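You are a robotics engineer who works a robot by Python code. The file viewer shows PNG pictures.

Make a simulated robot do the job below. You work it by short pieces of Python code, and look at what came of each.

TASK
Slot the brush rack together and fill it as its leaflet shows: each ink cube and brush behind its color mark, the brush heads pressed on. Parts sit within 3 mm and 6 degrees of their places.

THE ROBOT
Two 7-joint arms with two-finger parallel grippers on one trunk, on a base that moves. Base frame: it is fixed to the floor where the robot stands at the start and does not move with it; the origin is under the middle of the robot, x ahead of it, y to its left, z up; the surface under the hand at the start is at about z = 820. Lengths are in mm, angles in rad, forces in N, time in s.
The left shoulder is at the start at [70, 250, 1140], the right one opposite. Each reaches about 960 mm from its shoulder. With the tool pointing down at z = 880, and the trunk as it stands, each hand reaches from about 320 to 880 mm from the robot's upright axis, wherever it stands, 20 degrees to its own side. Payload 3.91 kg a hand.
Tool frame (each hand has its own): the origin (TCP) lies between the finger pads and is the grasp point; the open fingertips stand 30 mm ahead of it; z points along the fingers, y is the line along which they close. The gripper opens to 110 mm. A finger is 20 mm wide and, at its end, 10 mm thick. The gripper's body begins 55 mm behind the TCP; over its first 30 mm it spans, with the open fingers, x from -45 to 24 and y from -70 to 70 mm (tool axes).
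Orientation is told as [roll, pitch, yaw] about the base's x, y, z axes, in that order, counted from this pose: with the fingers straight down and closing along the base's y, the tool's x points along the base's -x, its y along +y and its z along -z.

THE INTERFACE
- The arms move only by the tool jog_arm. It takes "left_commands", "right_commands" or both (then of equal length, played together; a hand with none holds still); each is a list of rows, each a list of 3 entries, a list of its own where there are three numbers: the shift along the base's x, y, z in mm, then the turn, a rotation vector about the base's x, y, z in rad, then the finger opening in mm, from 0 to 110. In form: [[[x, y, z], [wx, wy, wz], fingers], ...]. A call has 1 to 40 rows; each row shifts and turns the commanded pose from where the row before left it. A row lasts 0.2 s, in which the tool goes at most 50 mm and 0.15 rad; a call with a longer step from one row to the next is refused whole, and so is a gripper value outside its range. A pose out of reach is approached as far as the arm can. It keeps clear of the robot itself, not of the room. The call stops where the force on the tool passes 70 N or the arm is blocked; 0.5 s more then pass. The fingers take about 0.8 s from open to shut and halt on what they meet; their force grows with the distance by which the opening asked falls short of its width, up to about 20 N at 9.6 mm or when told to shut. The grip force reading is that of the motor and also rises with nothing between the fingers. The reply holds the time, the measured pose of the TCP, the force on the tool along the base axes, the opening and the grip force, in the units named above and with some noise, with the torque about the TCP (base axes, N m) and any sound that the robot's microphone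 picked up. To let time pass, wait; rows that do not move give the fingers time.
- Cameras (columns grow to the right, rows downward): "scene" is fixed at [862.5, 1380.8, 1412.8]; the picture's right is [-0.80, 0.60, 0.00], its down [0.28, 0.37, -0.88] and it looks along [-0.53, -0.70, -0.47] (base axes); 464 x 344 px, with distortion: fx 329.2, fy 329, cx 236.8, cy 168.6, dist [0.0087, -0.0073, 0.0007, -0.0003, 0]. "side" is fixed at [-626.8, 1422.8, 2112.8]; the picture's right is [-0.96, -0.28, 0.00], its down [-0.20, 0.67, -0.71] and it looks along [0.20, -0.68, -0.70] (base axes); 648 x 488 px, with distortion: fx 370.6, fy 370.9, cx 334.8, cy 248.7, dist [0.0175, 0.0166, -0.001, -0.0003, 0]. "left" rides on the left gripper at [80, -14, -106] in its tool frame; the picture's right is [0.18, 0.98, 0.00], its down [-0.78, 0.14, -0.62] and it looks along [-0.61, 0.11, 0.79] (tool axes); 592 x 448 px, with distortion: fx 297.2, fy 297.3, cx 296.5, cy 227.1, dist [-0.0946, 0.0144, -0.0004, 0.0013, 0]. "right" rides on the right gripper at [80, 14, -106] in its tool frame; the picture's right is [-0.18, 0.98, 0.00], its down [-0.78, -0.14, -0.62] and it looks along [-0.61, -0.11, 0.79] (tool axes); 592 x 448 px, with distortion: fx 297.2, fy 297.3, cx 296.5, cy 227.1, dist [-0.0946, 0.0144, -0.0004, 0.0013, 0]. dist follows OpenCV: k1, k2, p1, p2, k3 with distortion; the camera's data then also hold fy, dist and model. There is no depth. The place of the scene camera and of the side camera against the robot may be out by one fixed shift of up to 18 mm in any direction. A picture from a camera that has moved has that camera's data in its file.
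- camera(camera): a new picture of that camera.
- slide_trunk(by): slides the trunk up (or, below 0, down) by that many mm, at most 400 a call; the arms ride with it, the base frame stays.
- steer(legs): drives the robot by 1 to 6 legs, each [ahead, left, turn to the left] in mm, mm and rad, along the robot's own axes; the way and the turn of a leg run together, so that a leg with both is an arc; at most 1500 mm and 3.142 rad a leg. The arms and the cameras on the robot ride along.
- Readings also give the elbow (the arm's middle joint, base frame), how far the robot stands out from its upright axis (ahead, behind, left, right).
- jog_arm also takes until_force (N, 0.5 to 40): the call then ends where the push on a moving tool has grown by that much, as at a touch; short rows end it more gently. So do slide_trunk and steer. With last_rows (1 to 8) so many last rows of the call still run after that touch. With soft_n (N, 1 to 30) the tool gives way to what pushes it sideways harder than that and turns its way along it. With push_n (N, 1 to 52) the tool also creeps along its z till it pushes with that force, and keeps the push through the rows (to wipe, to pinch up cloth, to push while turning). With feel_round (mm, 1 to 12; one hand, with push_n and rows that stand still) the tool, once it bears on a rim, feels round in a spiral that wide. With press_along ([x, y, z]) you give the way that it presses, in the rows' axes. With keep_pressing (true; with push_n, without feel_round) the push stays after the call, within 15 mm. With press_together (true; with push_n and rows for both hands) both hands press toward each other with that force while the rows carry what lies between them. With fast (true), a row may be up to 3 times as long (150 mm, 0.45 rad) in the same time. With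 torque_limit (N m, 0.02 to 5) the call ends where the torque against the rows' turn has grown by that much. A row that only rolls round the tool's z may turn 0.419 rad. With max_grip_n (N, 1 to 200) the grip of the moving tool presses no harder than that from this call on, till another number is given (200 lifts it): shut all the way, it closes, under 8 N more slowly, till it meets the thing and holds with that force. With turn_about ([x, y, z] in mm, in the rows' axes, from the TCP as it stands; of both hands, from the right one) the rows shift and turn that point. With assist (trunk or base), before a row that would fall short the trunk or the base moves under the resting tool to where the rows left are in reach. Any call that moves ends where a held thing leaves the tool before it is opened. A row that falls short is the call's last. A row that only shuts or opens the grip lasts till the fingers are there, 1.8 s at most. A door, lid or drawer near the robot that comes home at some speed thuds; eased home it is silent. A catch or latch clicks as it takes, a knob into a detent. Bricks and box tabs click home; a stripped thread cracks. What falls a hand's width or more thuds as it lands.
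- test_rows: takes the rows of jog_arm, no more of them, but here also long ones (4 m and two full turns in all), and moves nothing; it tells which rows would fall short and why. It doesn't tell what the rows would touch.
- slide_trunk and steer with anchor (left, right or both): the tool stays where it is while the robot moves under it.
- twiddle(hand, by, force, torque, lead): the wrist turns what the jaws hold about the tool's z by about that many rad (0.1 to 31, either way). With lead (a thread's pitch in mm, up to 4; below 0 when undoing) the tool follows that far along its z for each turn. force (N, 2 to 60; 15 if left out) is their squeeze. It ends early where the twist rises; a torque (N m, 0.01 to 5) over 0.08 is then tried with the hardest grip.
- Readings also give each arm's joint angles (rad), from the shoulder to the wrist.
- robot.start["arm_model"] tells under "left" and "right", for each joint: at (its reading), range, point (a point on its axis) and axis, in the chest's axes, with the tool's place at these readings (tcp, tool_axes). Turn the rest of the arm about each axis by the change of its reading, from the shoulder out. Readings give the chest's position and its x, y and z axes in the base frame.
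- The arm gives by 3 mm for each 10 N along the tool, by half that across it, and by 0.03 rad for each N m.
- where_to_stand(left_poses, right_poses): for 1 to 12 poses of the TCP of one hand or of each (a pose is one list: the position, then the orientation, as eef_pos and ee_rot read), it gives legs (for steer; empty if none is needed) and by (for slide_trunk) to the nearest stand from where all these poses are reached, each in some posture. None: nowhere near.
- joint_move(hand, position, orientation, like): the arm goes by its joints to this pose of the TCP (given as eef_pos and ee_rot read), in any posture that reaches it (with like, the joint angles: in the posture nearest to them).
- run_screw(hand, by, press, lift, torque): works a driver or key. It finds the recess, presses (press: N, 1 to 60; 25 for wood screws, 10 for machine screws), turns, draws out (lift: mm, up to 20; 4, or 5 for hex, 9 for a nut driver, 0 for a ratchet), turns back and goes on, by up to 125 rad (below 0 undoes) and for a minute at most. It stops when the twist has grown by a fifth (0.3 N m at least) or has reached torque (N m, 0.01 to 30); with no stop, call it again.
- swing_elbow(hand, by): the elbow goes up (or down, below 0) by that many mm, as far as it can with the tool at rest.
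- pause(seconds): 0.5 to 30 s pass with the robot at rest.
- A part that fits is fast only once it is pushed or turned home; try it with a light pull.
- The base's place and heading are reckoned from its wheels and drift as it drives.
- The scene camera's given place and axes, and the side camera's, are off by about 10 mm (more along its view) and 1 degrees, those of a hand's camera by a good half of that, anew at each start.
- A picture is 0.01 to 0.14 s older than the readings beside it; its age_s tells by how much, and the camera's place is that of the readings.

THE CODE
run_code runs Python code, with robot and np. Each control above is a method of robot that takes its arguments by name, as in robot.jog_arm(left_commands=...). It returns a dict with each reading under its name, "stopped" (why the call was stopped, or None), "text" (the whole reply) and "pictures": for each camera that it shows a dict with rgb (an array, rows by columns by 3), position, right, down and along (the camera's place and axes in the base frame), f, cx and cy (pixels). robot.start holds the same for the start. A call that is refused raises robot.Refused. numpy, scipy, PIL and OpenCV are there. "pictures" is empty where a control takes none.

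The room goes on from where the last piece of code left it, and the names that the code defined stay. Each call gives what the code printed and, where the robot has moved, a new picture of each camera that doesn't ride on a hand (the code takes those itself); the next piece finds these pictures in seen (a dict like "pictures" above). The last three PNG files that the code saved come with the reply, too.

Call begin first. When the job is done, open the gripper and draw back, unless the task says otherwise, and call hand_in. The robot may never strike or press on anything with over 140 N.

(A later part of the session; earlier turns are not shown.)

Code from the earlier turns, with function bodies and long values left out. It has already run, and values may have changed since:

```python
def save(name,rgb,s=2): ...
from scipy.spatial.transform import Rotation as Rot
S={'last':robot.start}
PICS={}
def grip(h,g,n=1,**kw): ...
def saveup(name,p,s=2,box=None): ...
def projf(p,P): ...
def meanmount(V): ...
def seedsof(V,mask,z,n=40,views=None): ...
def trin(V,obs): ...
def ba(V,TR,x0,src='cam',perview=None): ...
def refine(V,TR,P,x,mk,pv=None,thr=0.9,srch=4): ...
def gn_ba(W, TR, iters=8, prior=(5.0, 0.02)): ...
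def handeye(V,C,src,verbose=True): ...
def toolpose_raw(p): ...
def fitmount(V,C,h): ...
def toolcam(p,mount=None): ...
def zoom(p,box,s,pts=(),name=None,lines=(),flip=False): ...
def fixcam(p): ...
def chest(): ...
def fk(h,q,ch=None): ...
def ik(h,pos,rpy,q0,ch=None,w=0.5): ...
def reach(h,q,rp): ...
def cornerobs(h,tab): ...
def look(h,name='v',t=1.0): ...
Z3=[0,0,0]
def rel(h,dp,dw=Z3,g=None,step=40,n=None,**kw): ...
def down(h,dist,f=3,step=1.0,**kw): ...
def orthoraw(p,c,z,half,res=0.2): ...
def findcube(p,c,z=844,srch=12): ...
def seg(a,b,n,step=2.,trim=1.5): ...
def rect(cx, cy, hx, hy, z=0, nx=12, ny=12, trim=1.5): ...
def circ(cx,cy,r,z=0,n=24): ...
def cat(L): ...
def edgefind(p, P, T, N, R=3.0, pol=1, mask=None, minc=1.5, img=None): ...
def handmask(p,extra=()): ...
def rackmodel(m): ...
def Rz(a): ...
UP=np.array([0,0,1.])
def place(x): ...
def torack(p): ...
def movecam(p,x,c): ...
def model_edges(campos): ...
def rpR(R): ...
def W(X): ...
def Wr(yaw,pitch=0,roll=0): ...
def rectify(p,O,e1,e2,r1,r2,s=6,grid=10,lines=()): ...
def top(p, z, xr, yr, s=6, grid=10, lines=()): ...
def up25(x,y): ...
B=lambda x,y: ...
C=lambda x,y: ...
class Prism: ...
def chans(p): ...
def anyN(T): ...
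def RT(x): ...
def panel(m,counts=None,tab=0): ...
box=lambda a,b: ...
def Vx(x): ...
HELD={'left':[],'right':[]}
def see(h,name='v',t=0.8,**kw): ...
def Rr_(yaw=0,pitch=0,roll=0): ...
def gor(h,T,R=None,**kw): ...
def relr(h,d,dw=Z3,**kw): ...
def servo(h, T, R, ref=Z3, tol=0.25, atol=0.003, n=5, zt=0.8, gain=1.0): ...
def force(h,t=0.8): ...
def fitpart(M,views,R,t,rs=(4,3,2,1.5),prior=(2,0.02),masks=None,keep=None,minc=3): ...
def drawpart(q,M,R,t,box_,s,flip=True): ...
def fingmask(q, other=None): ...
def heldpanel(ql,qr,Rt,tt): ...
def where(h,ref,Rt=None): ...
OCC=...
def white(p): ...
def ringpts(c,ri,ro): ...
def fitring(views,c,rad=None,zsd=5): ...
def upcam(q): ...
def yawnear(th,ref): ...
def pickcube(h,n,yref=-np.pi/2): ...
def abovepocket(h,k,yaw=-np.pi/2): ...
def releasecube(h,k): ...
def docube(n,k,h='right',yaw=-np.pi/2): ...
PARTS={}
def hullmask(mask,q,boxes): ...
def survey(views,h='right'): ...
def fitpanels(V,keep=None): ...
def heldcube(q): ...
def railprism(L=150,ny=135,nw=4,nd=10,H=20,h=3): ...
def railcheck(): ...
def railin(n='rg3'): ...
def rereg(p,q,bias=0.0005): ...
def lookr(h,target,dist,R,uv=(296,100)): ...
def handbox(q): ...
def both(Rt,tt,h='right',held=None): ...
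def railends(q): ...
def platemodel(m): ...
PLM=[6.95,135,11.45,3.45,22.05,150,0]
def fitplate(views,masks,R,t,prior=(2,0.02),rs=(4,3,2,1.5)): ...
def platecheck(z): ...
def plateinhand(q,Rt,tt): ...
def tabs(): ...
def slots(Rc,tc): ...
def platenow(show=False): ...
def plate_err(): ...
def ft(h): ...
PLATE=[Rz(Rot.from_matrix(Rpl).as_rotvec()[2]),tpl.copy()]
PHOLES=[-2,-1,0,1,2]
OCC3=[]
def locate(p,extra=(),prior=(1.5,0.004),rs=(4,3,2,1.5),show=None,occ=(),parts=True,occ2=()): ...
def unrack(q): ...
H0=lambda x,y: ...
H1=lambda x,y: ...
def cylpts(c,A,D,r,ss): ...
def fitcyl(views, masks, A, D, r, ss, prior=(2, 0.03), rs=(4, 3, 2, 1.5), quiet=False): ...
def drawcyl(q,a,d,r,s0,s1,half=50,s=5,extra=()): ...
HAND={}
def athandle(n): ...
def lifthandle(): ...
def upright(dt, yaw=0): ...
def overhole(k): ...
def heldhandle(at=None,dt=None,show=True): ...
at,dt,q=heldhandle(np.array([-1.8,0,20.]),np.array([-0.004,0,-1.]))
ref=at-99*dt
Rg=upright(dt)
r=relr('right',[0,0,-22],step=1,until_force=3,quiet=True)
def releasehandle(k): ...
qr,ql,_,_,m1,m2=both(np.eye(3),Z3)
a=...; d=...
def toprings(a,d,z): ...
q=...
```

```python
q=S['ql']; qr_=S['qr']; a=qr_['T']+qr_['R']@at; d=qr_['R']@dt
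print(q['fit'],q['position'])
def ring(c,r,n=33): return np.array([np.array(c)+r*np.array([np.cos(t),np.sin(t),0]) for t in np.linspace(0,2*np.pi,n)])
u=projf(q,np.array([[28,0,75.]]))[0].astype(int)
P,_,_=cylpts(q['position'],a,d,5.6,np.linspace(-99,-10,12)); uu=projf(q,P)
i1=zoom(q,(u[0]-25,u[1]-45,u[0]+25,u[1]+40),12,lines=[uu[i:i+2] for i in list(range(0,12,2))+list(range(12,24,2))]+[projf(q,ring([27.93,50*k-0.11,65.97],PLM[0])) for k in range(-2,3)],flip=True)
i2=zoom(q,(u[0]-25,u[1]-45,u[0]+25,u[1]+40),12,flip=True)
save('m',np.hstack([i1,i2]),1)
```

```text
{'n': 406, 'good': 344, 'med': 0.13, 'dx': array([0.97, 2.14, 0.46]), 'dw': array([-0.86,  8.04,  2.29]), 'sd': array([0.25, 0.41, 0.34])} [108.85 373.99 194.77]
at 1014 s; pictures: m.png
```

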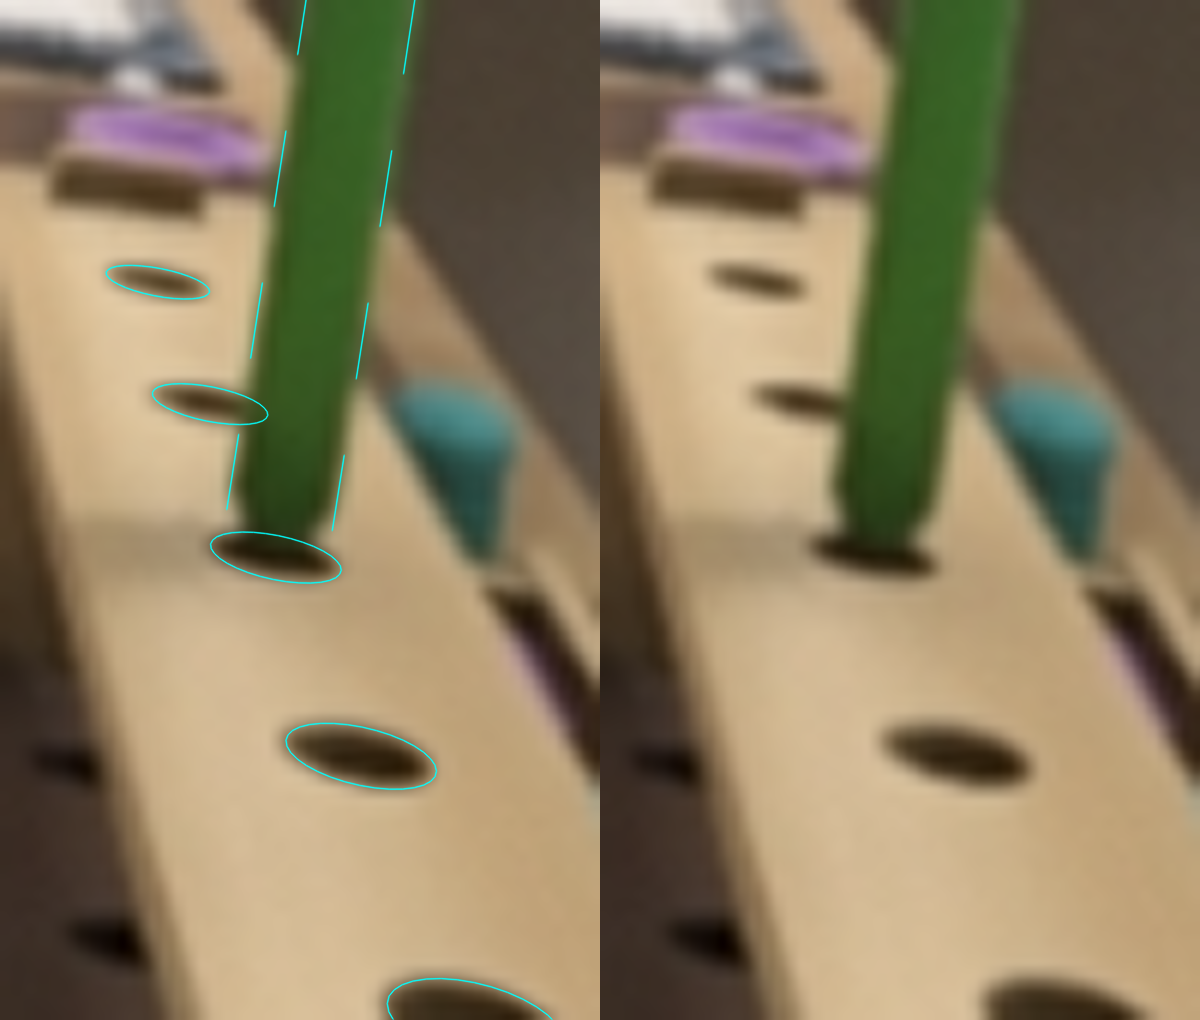

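```python
def refitplate(q=None):
    q=locate(PICS['v'],extra=HELD['right'],occ=OCC,parts=False) if q is None else q
    Rc,tc=fitplate([q],[hullmask(handmask(q,HELD['right']),q,OCC3)],*PLATE,prior=(2,2,0.1,0.001,0.001,0.01))
    PLATE[0],PLATE[1]=Rc,tc; print('  plate',tc,Rot.from_matrix(Rc).as_rotvec()*1000); return q
q=refitplate(); print(locate(PICS['v'],occ=OCC)['fit'])
def athandle(n):
    a,d=HAND[n]; R=Rr_(0)
    gor('right',[a[0],a[1],190],R,g=32,quiet=True); gor('right',[a[0],a[1],150],R,step=12,quiet=True)
    r=relr('right',[0,0,-40],step=4,until_force=3,quiet=True); assert not r['stopped']
    for i in range(3):
        q=see('right'); a2,d2=fitcyl([q],[handmask(q)],a,d,5.6,[np.arange(-62,8,2.)],prior=(1.5,0.004)); e=np.array([a[0],a2[1],104])-q['T']; print('  off',e,q['fit']['good'])
        if abs(e[1])<0.5 and abs(e[0])<1 and abs(e[2])<1.2: break
        assert np.linalg.norm(e)<12
        relr('right',e*0.85,step=2,until_force=3,quiet=True)
    return q
q=athandle('purple'); saveup('a',PICS['v'],2)
```

```text
plate fit [(254, 228)] dx [-0.69  0.08  0.1 ] dw [-0.45  0.59  0.02] sd [0.03 0.05 0.05 0.64 0.96 0.37]
  plate [27.24 -0.03 66.06] [-0.45  0.59 -0.5 ]
{'n': 814, 'good': 733, 'med': 0.14, 'dx': array([-0.79,  0.42,  0.08]), 'dw': array([-1.02, -1.66,  1.79]), 'sd': array([0.13, 0.09, 0.05])}
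  cyl [(70, 53)] [  54.06 -224.67   87.  ] [-4.92  3.12] r [5.71]
  off [-0.46 -1.07 -6.65] 67
  cyl [(69, 51)] [  53.83 -224.72   87.  ] [-5.08  1.45] r [5.74]
  off [ 0.05  0.35 -1.02] 62
at 1022 s; pictures: scene, side, a.png
```

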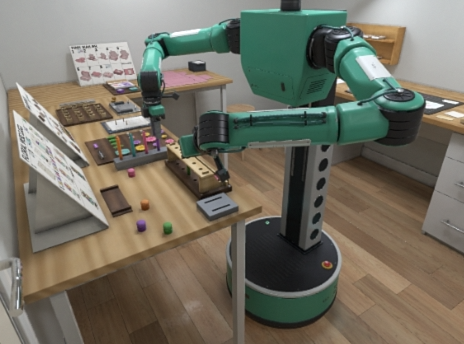

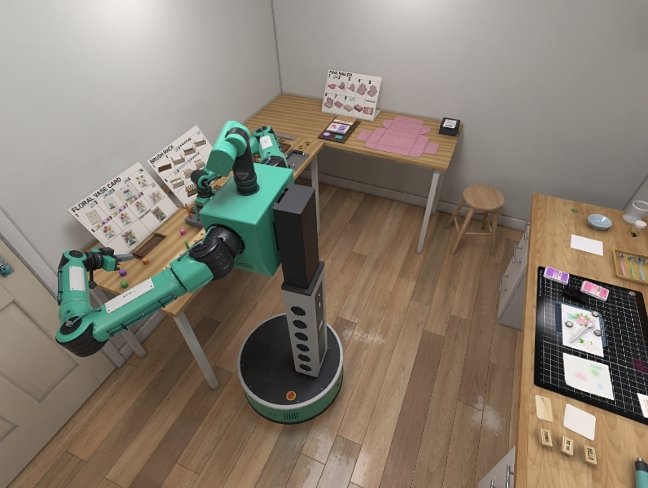

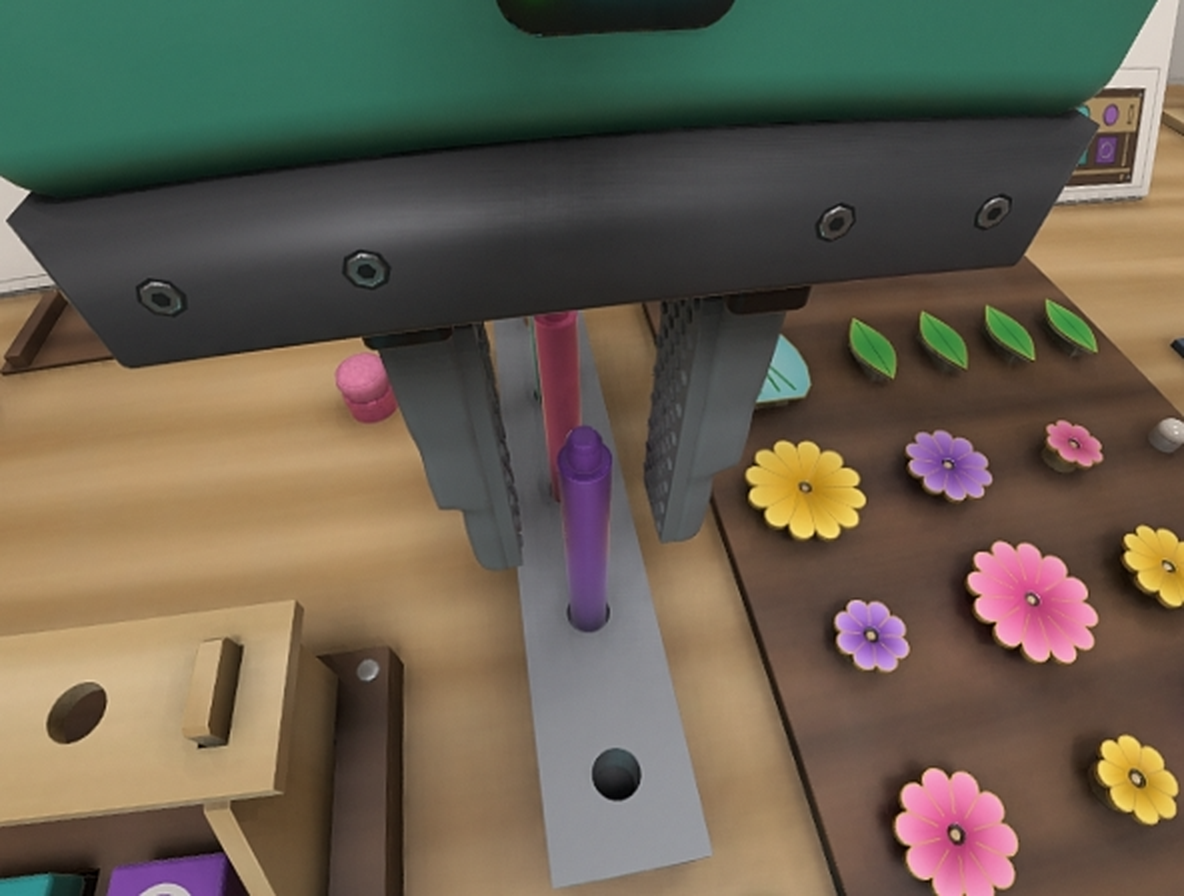

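```python
def overhole(k,bias=0.4):
    Hk=np.array([PLATE[1][0]+bias,50*k-0.05,0])
    at,dt,q=heldhandle(); ref=at-99*dt; Rg=upright(dt)
    e=Hk+[0,0,76]-(q['T']+q['R']@ref); w=Rot.from_matrix(Rg@q['R'].T).as_rotvec(); r=relr('right',e-np.cross(w,q['R']@ref),w,step=4,until_force=3,quiet=True); assert not r['stopped']
    servo('right',Hk+[0,0,74],Rg,ref,tol=0.6,atol=0.006,n=3,gain=0.7,zt=2.5)
    at,dt,q=heldhandle(at,dt); ref=at-99*dt; Rg=upright(dt)
    relr('right',[0,0,-3],step=1,until_force=3,quiet=True)
    q=servo('right',Hk+[0,0,70.5],Rg,ref,tol=0.35,atol=0.006,n=5,gain=0.7,zt=1.5)
    return q,ref,Rg,at,dt
def sidepic(q,at,dt,k,name='m'):
    ql=see('left',name='o',t=0,occ2=handbox(q)+[np.array(b)@q['R'].T+q['T'] for b in HELD['right']]); a=q['T']+q['R']@at; d=q['R']@dt; ims=[]
    for q_ in (q,ql):
        u=projf(q_,np.array([[28,50*k,75.]]))[0].astype(int); P,_,_=cylpts(q_['position'],a,d,5.6,np.linspace(-99,-10,12)); uu=projf(q_,P)
        ims.append(zoom(q_,(u[0]-25,u[1]-35,u[0]+25,u[1]+40),10,lines=[uu[i:i+2] for i in list(range(0,12,2))+list(range(12,24,2))]+[projf(q_,ring(PLATE[1]+PLATE[0]@[0,50*k,0],PLM[0]))],flip=True))
    save(name,np.hstack(ims),1)
lifthandle()
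k=-2
gor('right',[28,50*k,250],Rr_(0),quiet=True); gor('right',[28,50*k,215],Rr_(0),step=12,quiet=True)
q,ref,Rg,at,dt=overhole(k); sidepic(q,at,dt,k,'a')
```

```text
right pos [371.5 242.2 944.5] rot [-0.003, -0.005, -0.093] F [0.5 0.2 1.9] w 10.9 gf 12.6 stop None t 1024.2
  F [0.84 0.16 2.62] M [-0.012, -0.082, -0.03]
  cyl [(85, 65)] [ 27.69 -99.78 195.33] [5.71 2.01] r [5.47]
  in hand [-0.15  0.   20.  ] [-6.05  0.  ] foot [ 27.19 -99.57  96.33]
  err [ 0.65 -0.18 -1.76] [ 0.46 -7.17  1.35] fit 552 0.11 [-0.42  1.43  0.28]
  err [-0.1  -0.52 -0.96] [-2.19  2.79  1.08] fit 546 0.11 [-0.26  1.31  0.95]
  cyl [(107, 82)] [ 27.07 -99.86 174.07] [-3.1   2.91] r [5.47]
  in hand [ 0.16 -0.   20.  ] [-5.1  0. ] foot [ 27.5  -99.47  75.07]
  err [-0.28 -0.12 -1.52] [-2.12  4.11  1.28] fit 536 0.11 [ 0.28  1.12 -0.05]
  err [ 0.02 -0.3  -0.71] [-2.37  4.42  0.88] fit 545 0.11 [-0.2   0.54  0.09]
at 1042 s; pictures: scene, side, m.png, a.png
```

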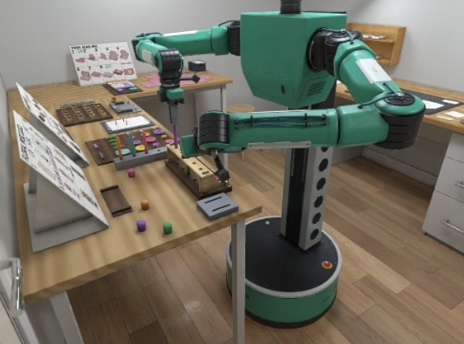

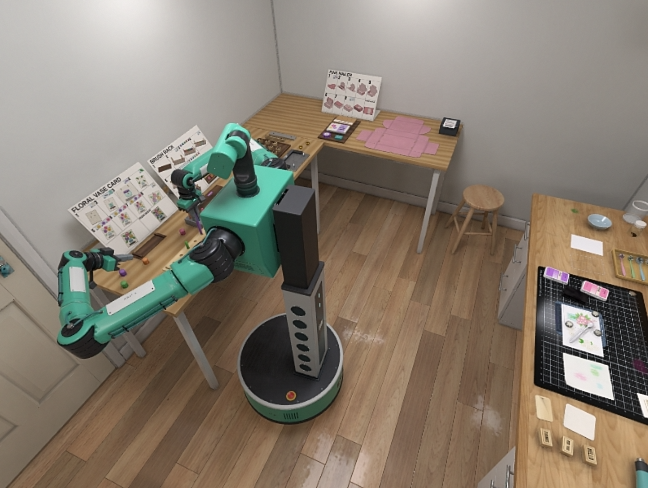

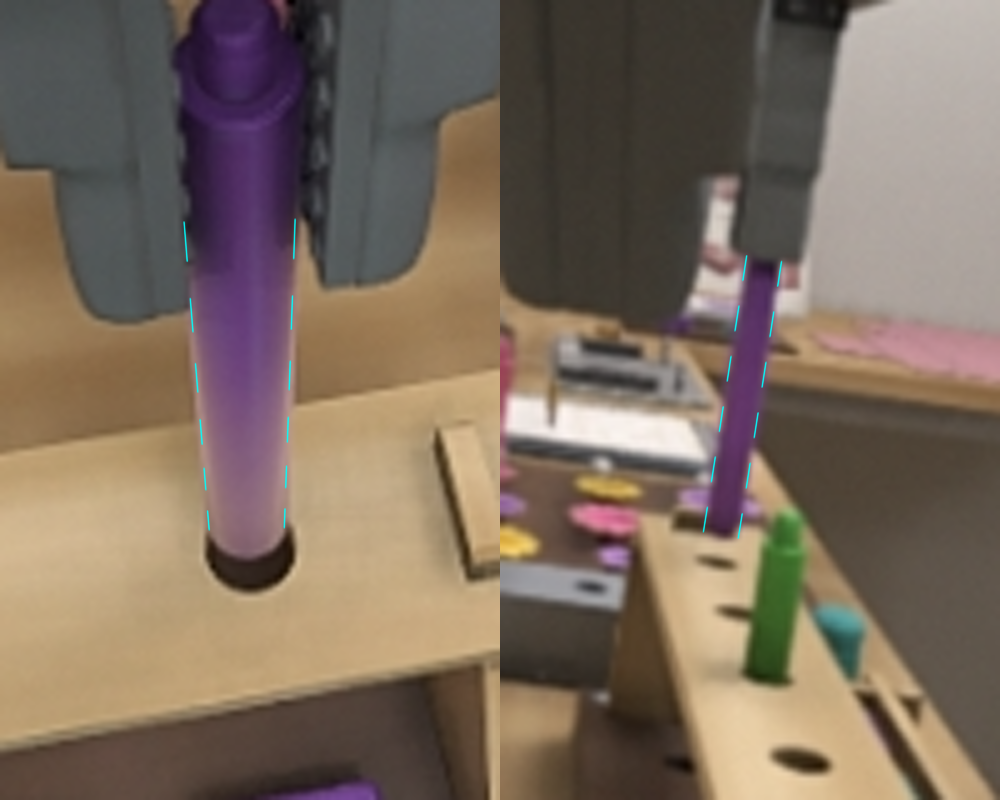

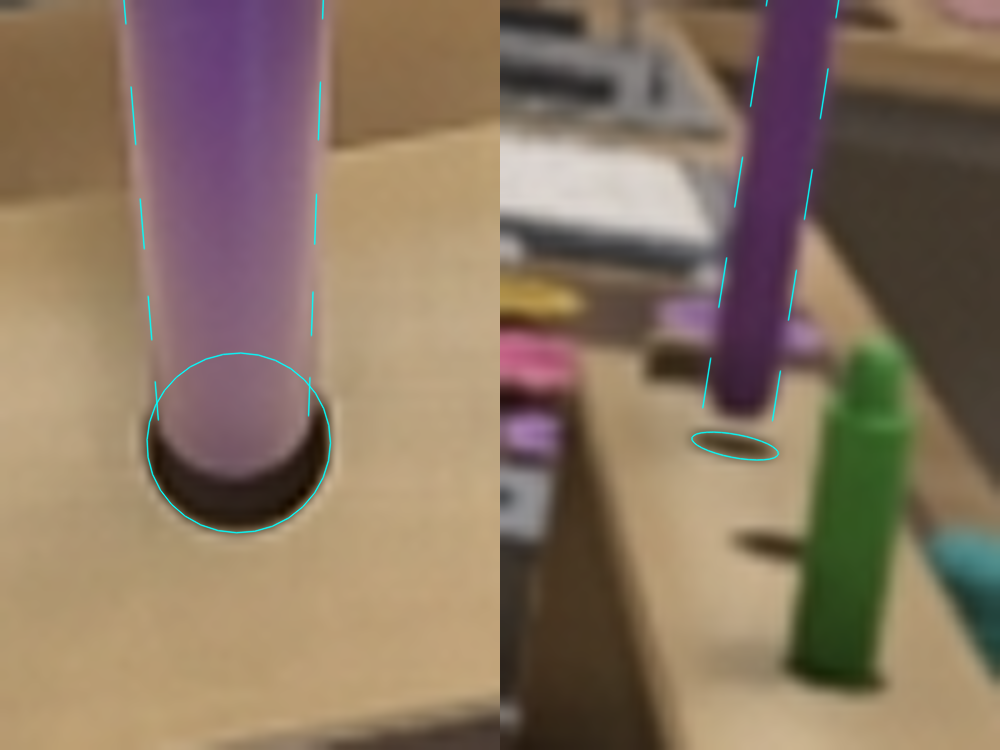

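```python
def sinkhandle(k,ref,Rg):
    if k in PHOLES: PHOLES.remove(k)
    r=relr('right',[0,0,-12],step=1.5,until_force=2,quiet=True); assert not r['stopped']
    q,X=where('right',ref,Rg.T)
    for dz in (-26,-25):
        d=q['R']@Rg.T@UP; Xp=X+d*(64-X[2]); e=np.array([PLATE[1][0]+0.4,50*k-0.05,0])-Xp; e[2]=0
        r=relr('right',np.clip(e*0.7,-0.7,0.7)+[0,0,dz],step=3,until_force=2.5,quiet=True); assert not r['stopped']
        q,X=where('right',ref,Rg.T)
    e=np.array([28.1,50*k,0])-X; e[2]=0
    if abs(e).max()>0.6:
        relr('right',np.clip(e*0.6,-0.7,0.7)+[0,0,-2],step=1,until_force=2.5,quiet=True); q,X=where('right',ref,Rg.T)
    r=relr('right',[0,0,-17-X[2]],step=1,until_force=3,quiet=True); ft('right')
    q,X=where('right',ref,Rg.T); return q,X
q,X=sinkhandle(k,ref,Rg); saveup('a',PICS['v'],2)
```

```text
ref at [ 26.92 -99.81  59.59] tilt [ 2.24 -4.45 -1.01] F [-0.09  0.03 -0.08] 537 0.13
  ref at [ 28.   -99.73  33.43] tilt [ 2.65 -5.35 -0.84] F [-0.11 -0.04  0.09] 497 0.14
  ref at [ 28.42 -99.62   7.25] tilt [ 2.25 -6.28 -0.95] F [ 0.07 -0.01 -0.35] 434 0.16
right pos [358.7 368.1 944.6] rot [0.002, -0.008, -0.101] F [-0.1  0.  -0.6] w 11.5 gf 13.1 stop stopped in row 24 (right hand): the force on the tool changed by as much as was asked; the commanded pose now lies on the row's line, as far along as the tool got t 1056.4
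  F [-0.01 -0.16  0.05] M [-0.001, 0.01, 0.03]
  ref at [ 28.21 -99.42 -13.96] tilt [ 1.16 -3.31 -0.44] F [-0.25  0.25 -0.03] 393 0.18
at 1058 s; pictures: scene, side, a.png
```

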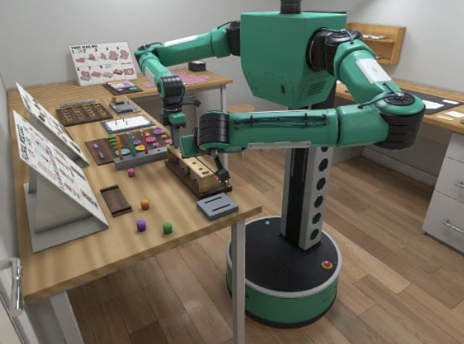

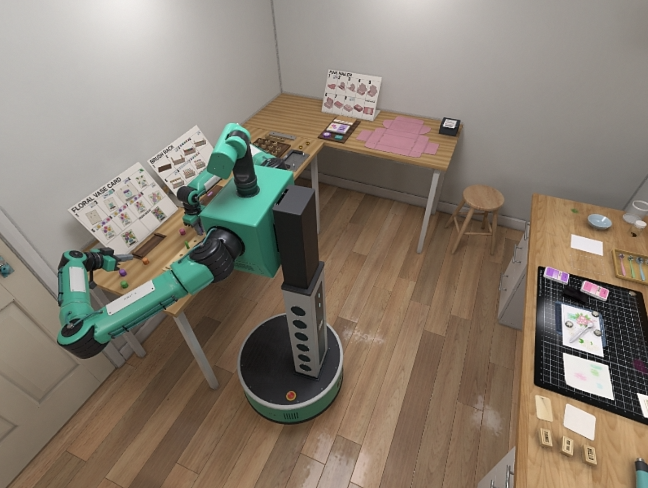

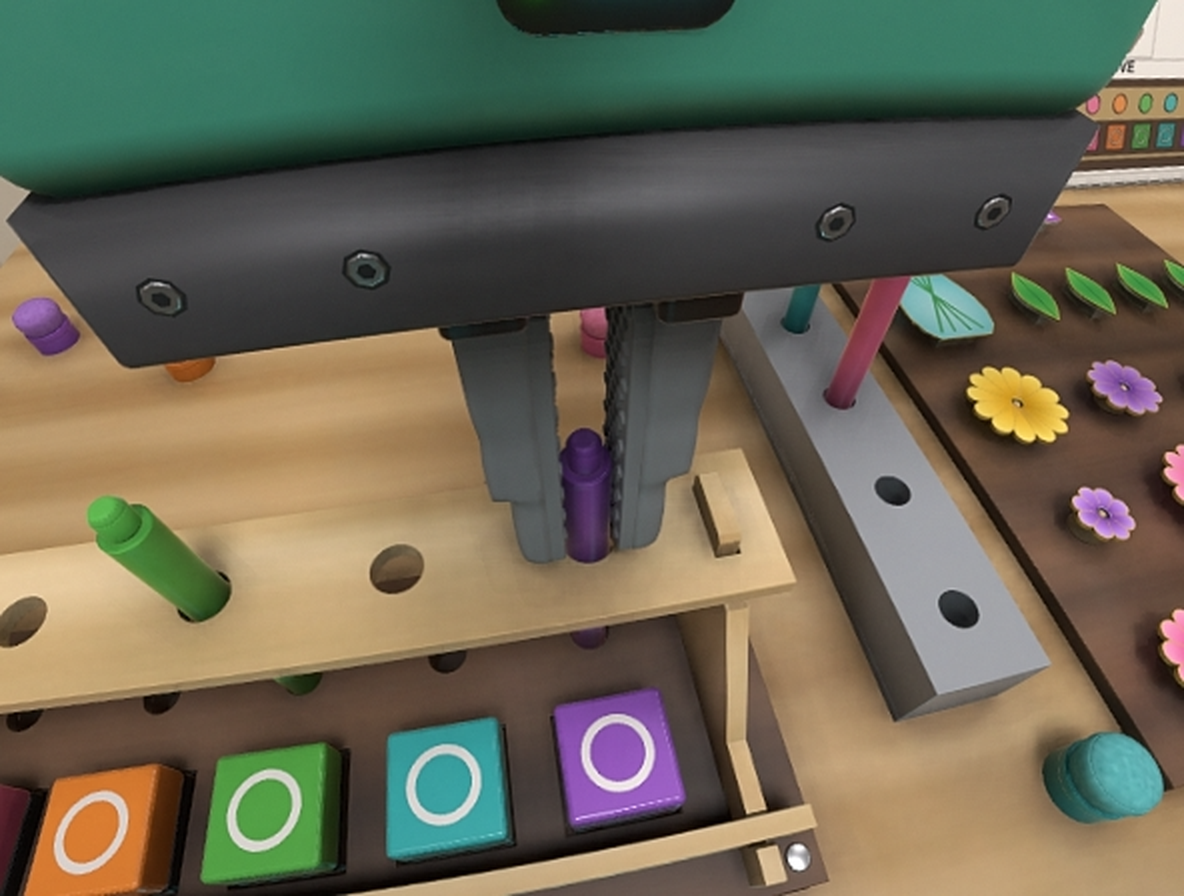

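```python
releasehandle(k); see('right'); refitplate()
q=athandle('pink'); saveup('a',PICS['v'],2)
```

```text
F [-0.06 -0.05 -0.06] M [-0.002, 0.02, 0.01]
  plate fit [(174, 160)] dx [ 0.32  0.08 -0.07] dw [0.54 0.63 1.76] sd [0.04 0.04 0.06 0.75 0.98 0.46]
  plate [27.56  0.05 65.99] [0.09 1.23 1.26]
  cyl [(70, 61)] [ 103.01 -225.53   87.02] [8.86 3.92] r [5.88]
  off [ 0.18 -2.   -9.72] 24
  cyl [(70, 58)] [ 102.96 -224.93   87.02] [9.23 5.47] r [5.89]
  off [-0.31 -1.61 -1.85] 25
  cyl [(70, 53)] [ 104.37 -225.27   87.01] [6.21 0.02] r [5.72]
  off [-0.44  0.49  1.26] 22
at 1076 s; pictures: scene, side, a.png
```

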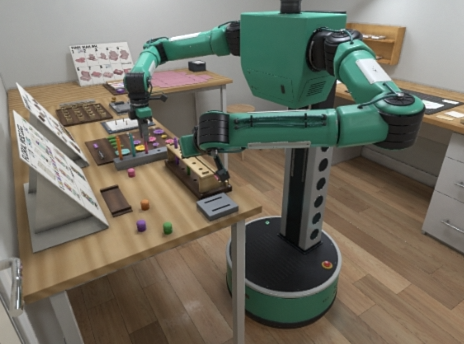

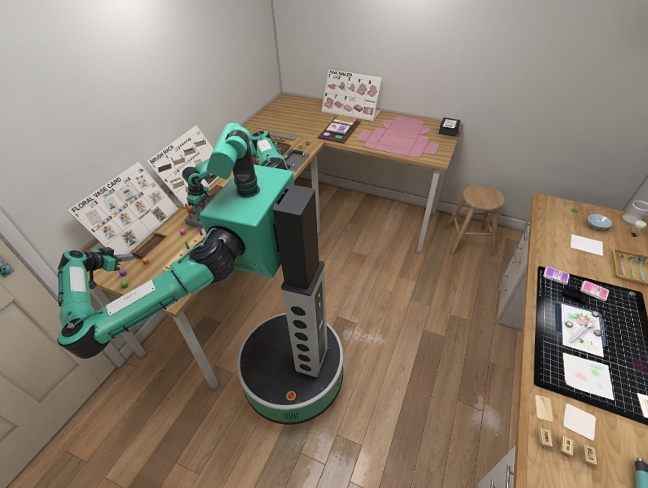

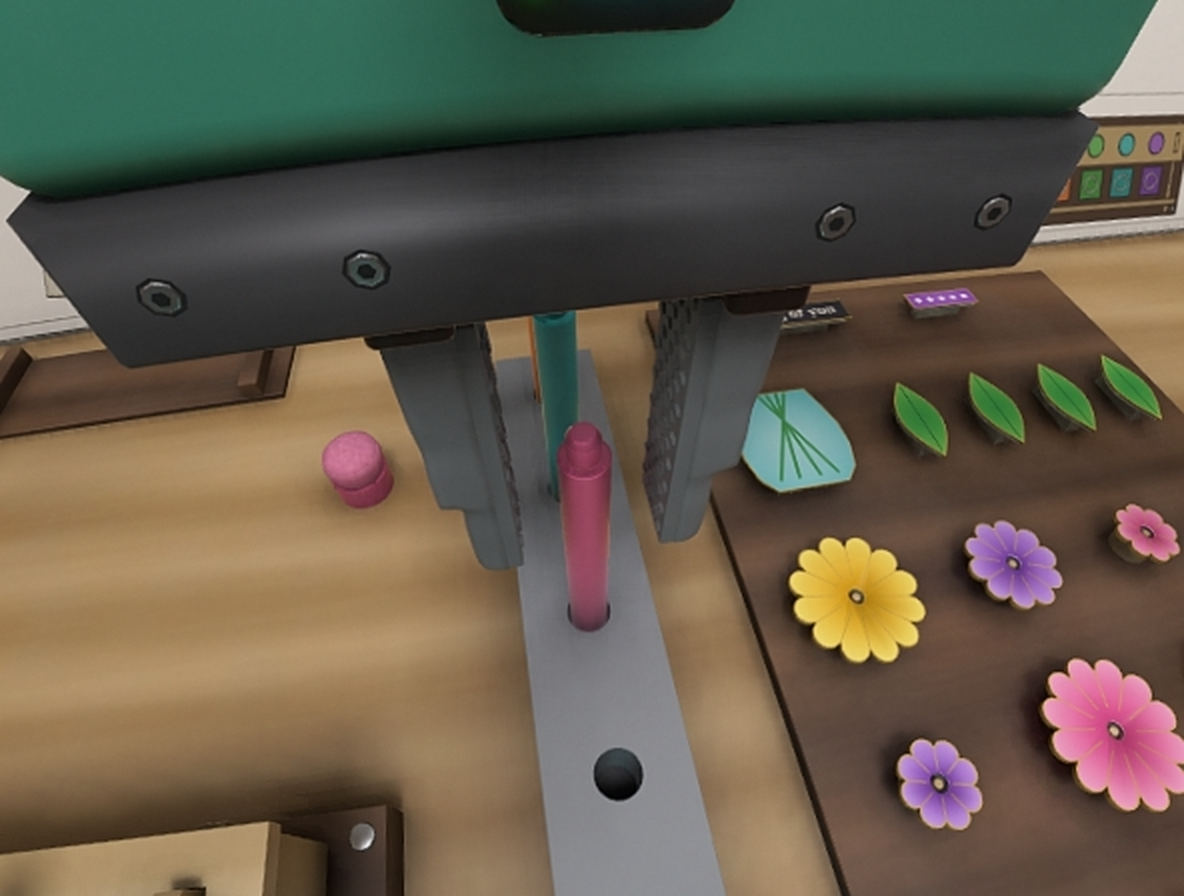

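```python
lifthandle()
k=2
gor('right',[28,-100,255],Rr_(0),quiet=True); gor('right',[28,50*k,255],Rr_(0),step=30,quiet=True); gor('right',[28,50*k,215],Rr_(0),step=12,quiet=True)
q,ref,Rg,at,dt=overhole(k); sidepic(q,at,dt,k,'a')
```

```text
right pos [422.1 235.9 945. ] rot [-0.003, -0.005, -0.098] F [-0.3 -0.5  1.9] w 11.1 gf 10.7 stop None t 1078.0
  F [-0.15 -0.69  2.17] M [-0.042, 0.016, -0.03]
  cyl [(106, 67)] [ 30.55 101.69 194.7 ] [ 16.07 -35.98] r [6.11]
  in hand [-2.16 -0.   20.  ] [-20.01   0.  ] foot [ 27.5  100.14  95.75]
  err [-1.2   0.15 -4.46] [0.62 5.83 0.35] fit 691 0.13 [-0.49  1.41 -0.14]
  err [-0.47 -0.01 -0.17] [0.34 5.29 0.21] fit 679 0.12 [-0.41  1.77  0.15]
  cyl [(106, 73)] [ 28.26 102.24 173.18] [-6.09 -1.72] r [6.18]
  in hand [-1.8 -0.  20. ] [-19.64   0.  ] foot [28.14 99.94 74.18]
  err [ 0.25  0.64 -1.46] [0.31 5.97 0.26] fit 679 0.12 [-0.59  0.6  -1.16]
  err [ 0.42 -0.14  0.28] [-0.03 -0.06  4.59] fit 688 0.13 [-0.64  0.98  0.01]
  err [ 0.34 -0.1   0.22] [-0.23 -0.14  4.71] fit 685 0.13 [-0.61  1.01  0.06]
at 1100 s; pictures: scene, side, m.png, a.png
```

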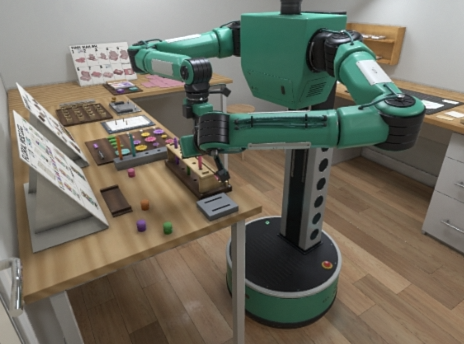

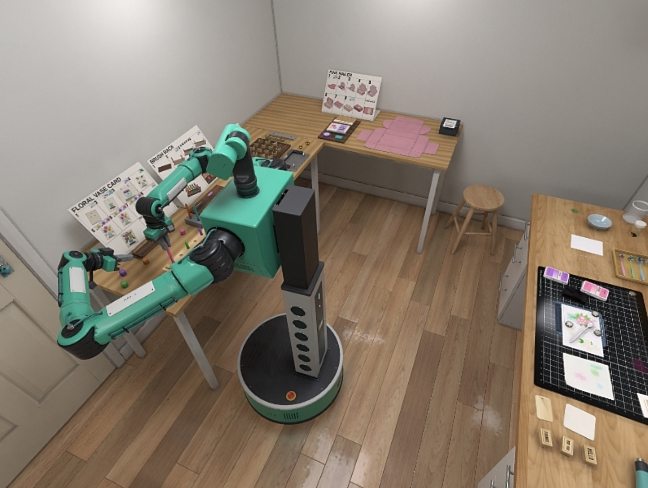

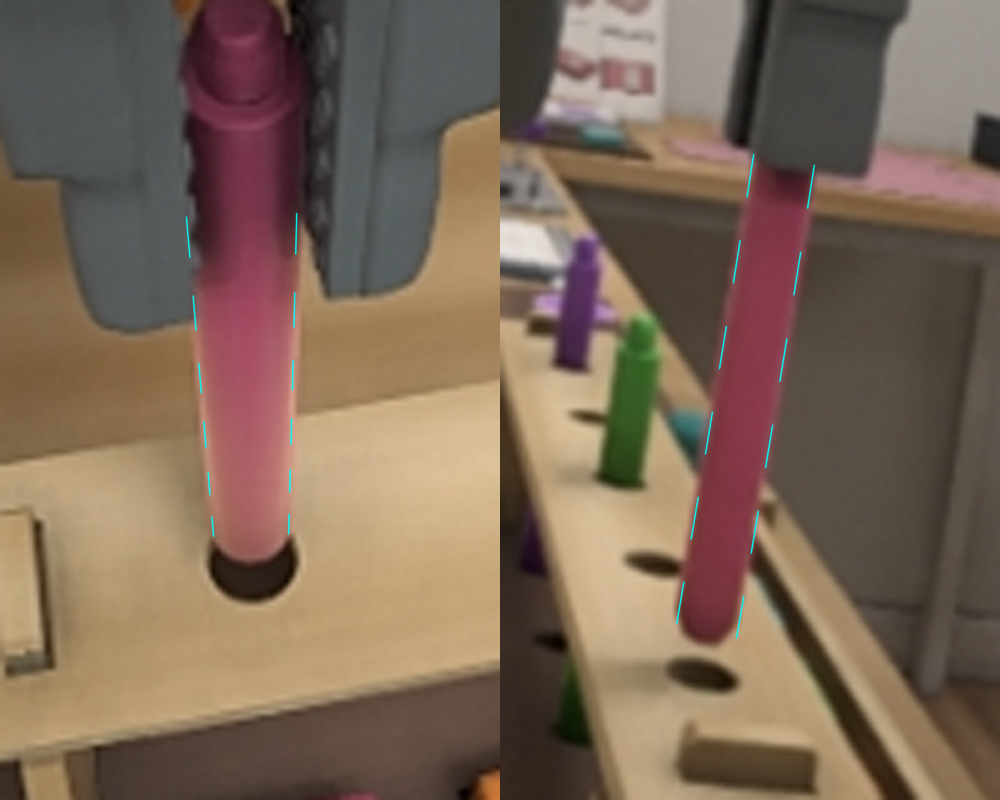

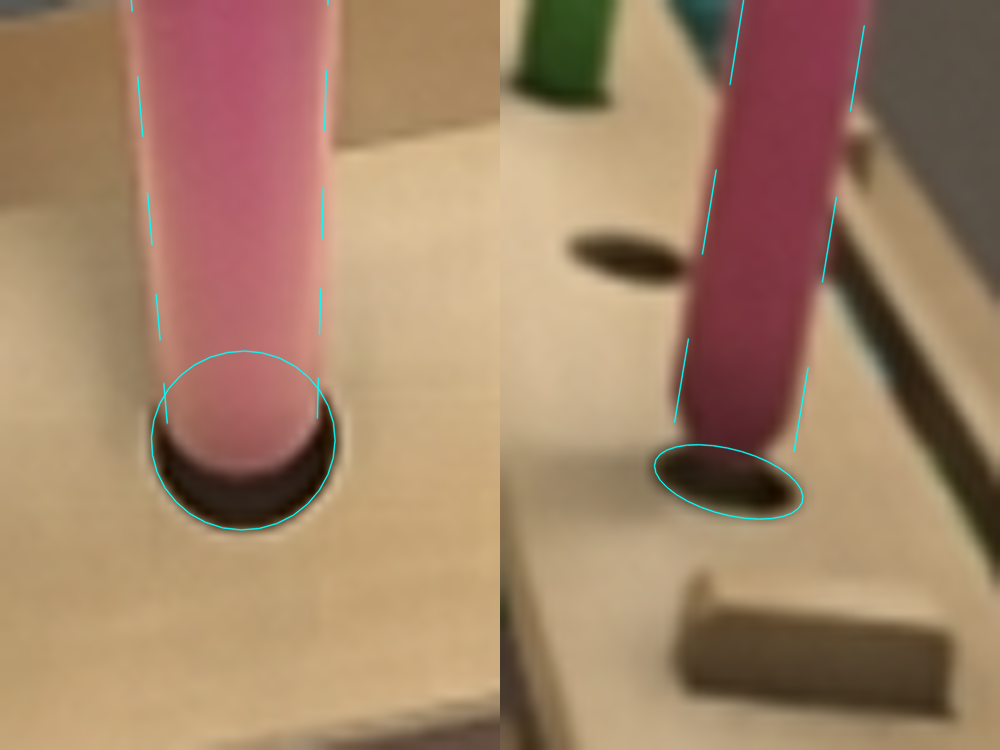

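```python
q,X=sinkhandle(k,ref,Rg); saveup('a',PICS['v'],2)
```

```text
ref at [28.4  99.99 59.39] tilt [-1.14 -7.18 -4.28] F [ 0.01 -0.09 -0.3 ] 680 0.14
  ref at [27.45 99.97 33.09] tilt [-0.76 -6.55 -4.65] F [0.04 0.01 0.09] 612 0.17
  ref at [ 29.19 100.31   7.79] tilt [-1.28 -2.38 -5.88] F [ 0.04  0.03 -0.26] 575 0.14
  ref at [ 28.61 100.41   5.98] tilt [-1.07 -2.87 -5.68] F [0.06 0.24 0.04] 567 0.15
right pos [376.8 565.9 945.4] rot [0.002, -0.02, -0.106] F [-0.3  0.7 -0.5] w 11.1 gf 10.5 stop stopped in row 21 (right hand): the force on the tool changed by as much as was asked; the commanded pose now lies on the row's line, as far along as the tool got t 1115.3
  F [-0.57 -0.1  -0.42] M [0.003, 0.071, -0.02]
  ref at [ 28.26 100.07 -13.74] tilt [ 0.1   1.48 -5.64] F [-0.35 -0.21 -0.12] 536 0.14
at 1117 s; pictures: scene, side, a.png
```

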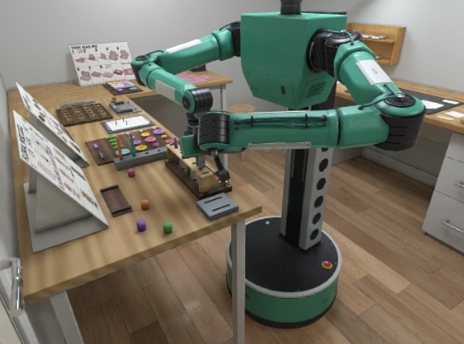

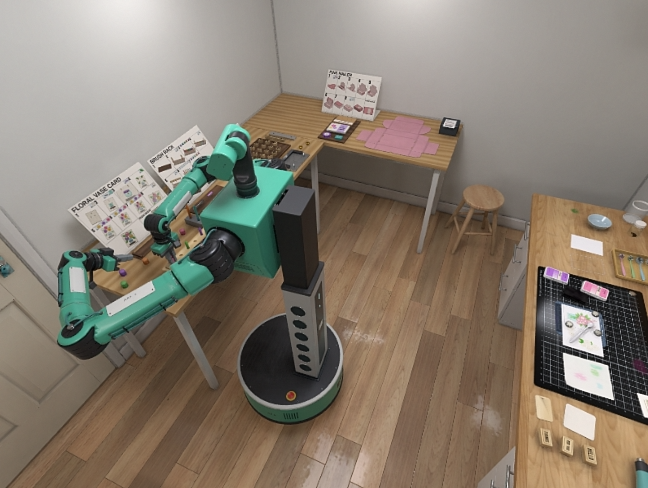

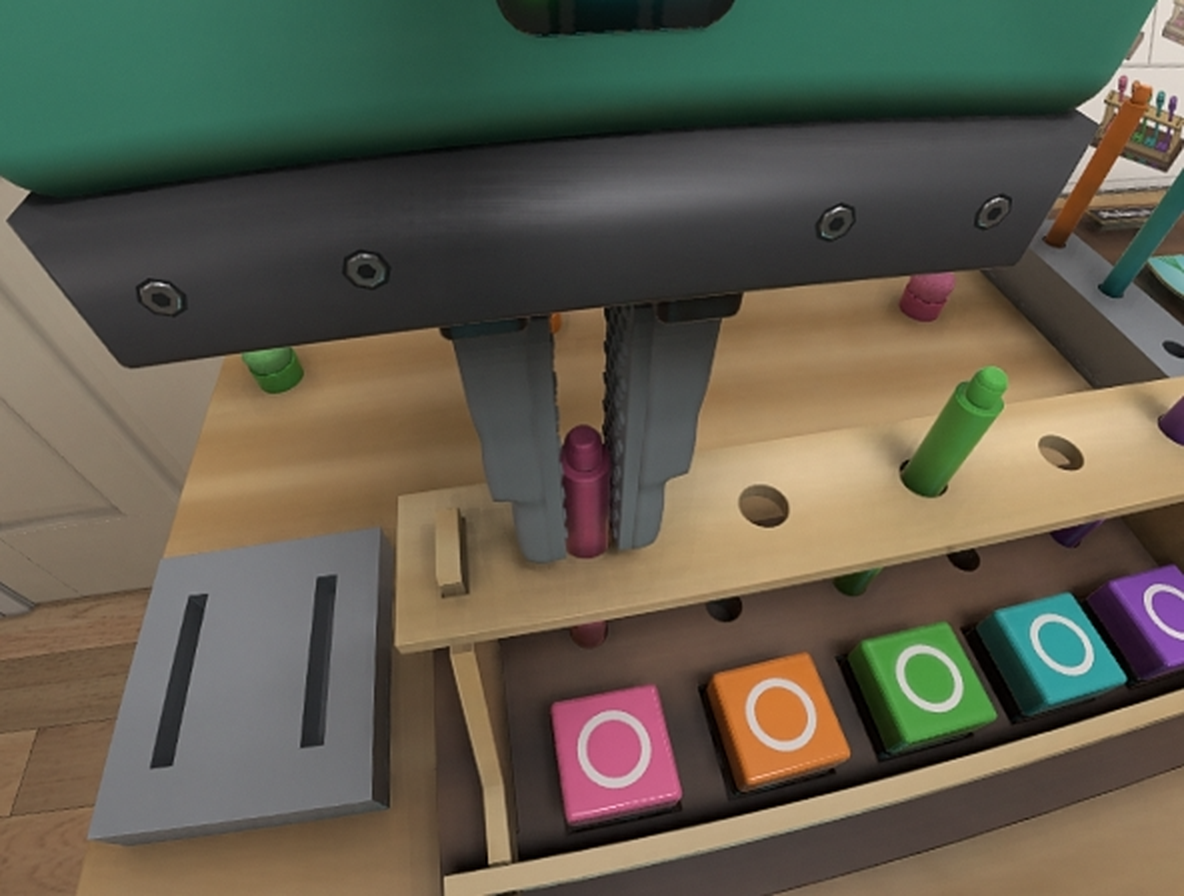

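```python
releasehandle(k); see('right'); refitplate()
def athandle(n):
    a,d=HAND[n]; R=Rr_(0)
    gor('right',[a[0],a[1],190],R,g=32,quiet=True); gor('right',[a[0],a[1],150],R,step=12,quiet=True)
    r=relr('right',[0,0,-41],step=4,until_force=3,quiet=True); assert not r['stopped']
    for i in range(4):
        q=torack(look('right','v',0.8)); a2,d2=fitcyl([q],[handmask(q)],a,d,5.8,[np.arange(-62,8,2.)],prior=(1.5,0.004)); e=np.array([a[0],a2[1],104.5])-q['T']; print('  off',e)
        if (abs(e[1])<0.5 and abs(e[0])<1 and abs(e[2])<1.2) or i==3: break
        assert np.linalg.norm(e)<12
        relr('right',e*0.8,step=2,until_force=3,quiet=True)
    return q
q=athandle('teal'); saveup('a',PICS['v'],2)
```

```text
F [-0.1  -0.09 -0.06] M [0.017, 0.032, -0.02]
  plate fit [(172, 150)] dx [ 0.19 -0.21 -0.09] dw [-0.78  0.53 -2.4 ] sd [0.04 0.04 0.07 0.64 0.98 0.47]
  plate [27.75 -0.16 65.9 ] [-0.68  1.76 -1.13]
  cyl [(60, 43)] [ 157.62 -226.34   87.01] [1.79 5.95] r [5.44]
  off [-0.94 -3.66 -6.62]
  cyl [(65, 47)] [ 157.41 -226.39   87.01] [1.49 4.53] r [5.48]
  off [-1.06 -1.17 -0.44]
  cyl [(62, 47)] [ 157.2  -226.34   87.02] [2.44 7.89] r [5.51]
  off [0.01 0.11 0.13]
at 1135 s; pictures: scene, side, a.png
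```

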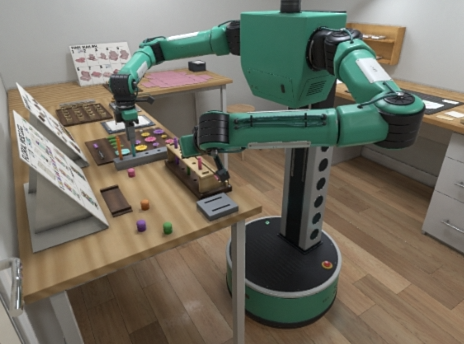

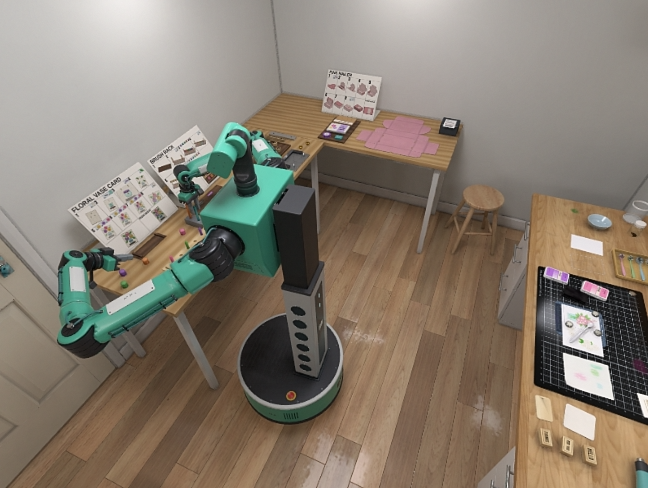

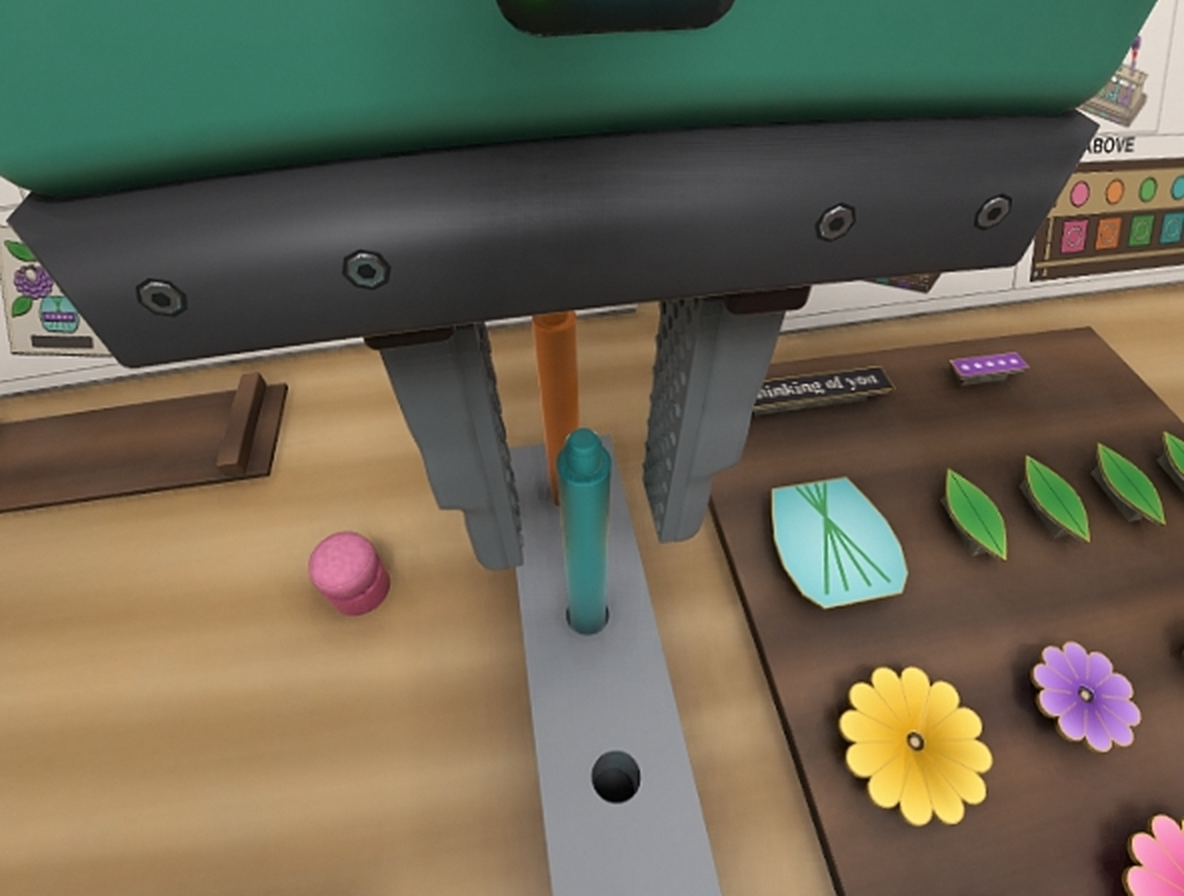

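```python
lifthandle()
k=-1
gor('right',[28,50*k,255],Rr_(0),step=30,quiet=True); gor('right',[28,50*k,215],Rr_(0),step=12,quiet=True)
q,ref,Rg,at,dt=overhole(k,0.3); sidepic(q,at,dt,k,'a')
```

```text
right pos [472.5 230.3 944.7] rot [-0.001, -0.001, -0.096] F [-0.3  0.3  0. ] w 10.9 gf 12.6 stop None t 1137.3
  F [-0.01 -0.02 -0.19] M [-0.01, -0.001, -0.02]
  cyl [(98, 79)] [ 25.7  -47.23 196.14] [ 21.78 -14.15] r [5.64]
  in hand [-0.56 -0.   20.  ] [-24.04   0.  ] foot [ 23.24 -47.4   97.17]
  err [-1.47  1.56 -2.  ] [-1.33 -4.32  5.25] fit 533 0.14 [ 0.21  0.35 -0.39]
  err [ 0.02 -0.71 -0.24] [-1.12 -5.16  5.42] fit 525 0.14 [0.71 1.38 0.05]
  err [-0.23 -0.06 -0.53] [-3.49  4.82 -3.63] fit 526 0.14 [1.09 0.87 0.  ]
  cyl [(106, 68)] [ 26.49 -49.96 173.52] [-40.98  -4.02] r [5.67]
  in hand [ 0.8  0.  20. ] [11.86  0.  ] foot [ 30.47 -50.01  74.57]
  err [-2.53 -0.28 -1.1 ] [-3.91 41.97 -3.25] fit 528 0.14 [ 0.87  1.22 -0.79]
  err [-0.07 -0.28 -0.43] [-1.43  8.43 -3.65] fit 574 0.15 [0.09 0.65 0.82]
  err [-0.61 -0.05  0.37] [-1.81  8.41 -3.75] fit 578 0.16 [ 1.14  0.75 -0.53]
  err [-0.56  0.52  0.02] [ 1.23 -0.71  1.05] fit 573 0.14 [ 0.72  1.51 -0.05]
  err [-0.2   0.17 -0.23] [1.   0.23 1.07] fit 579 0.15 [ 0.59  1.47 -0.05]
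at 1162 s; pictures: scene, side, m.png, a.png
```

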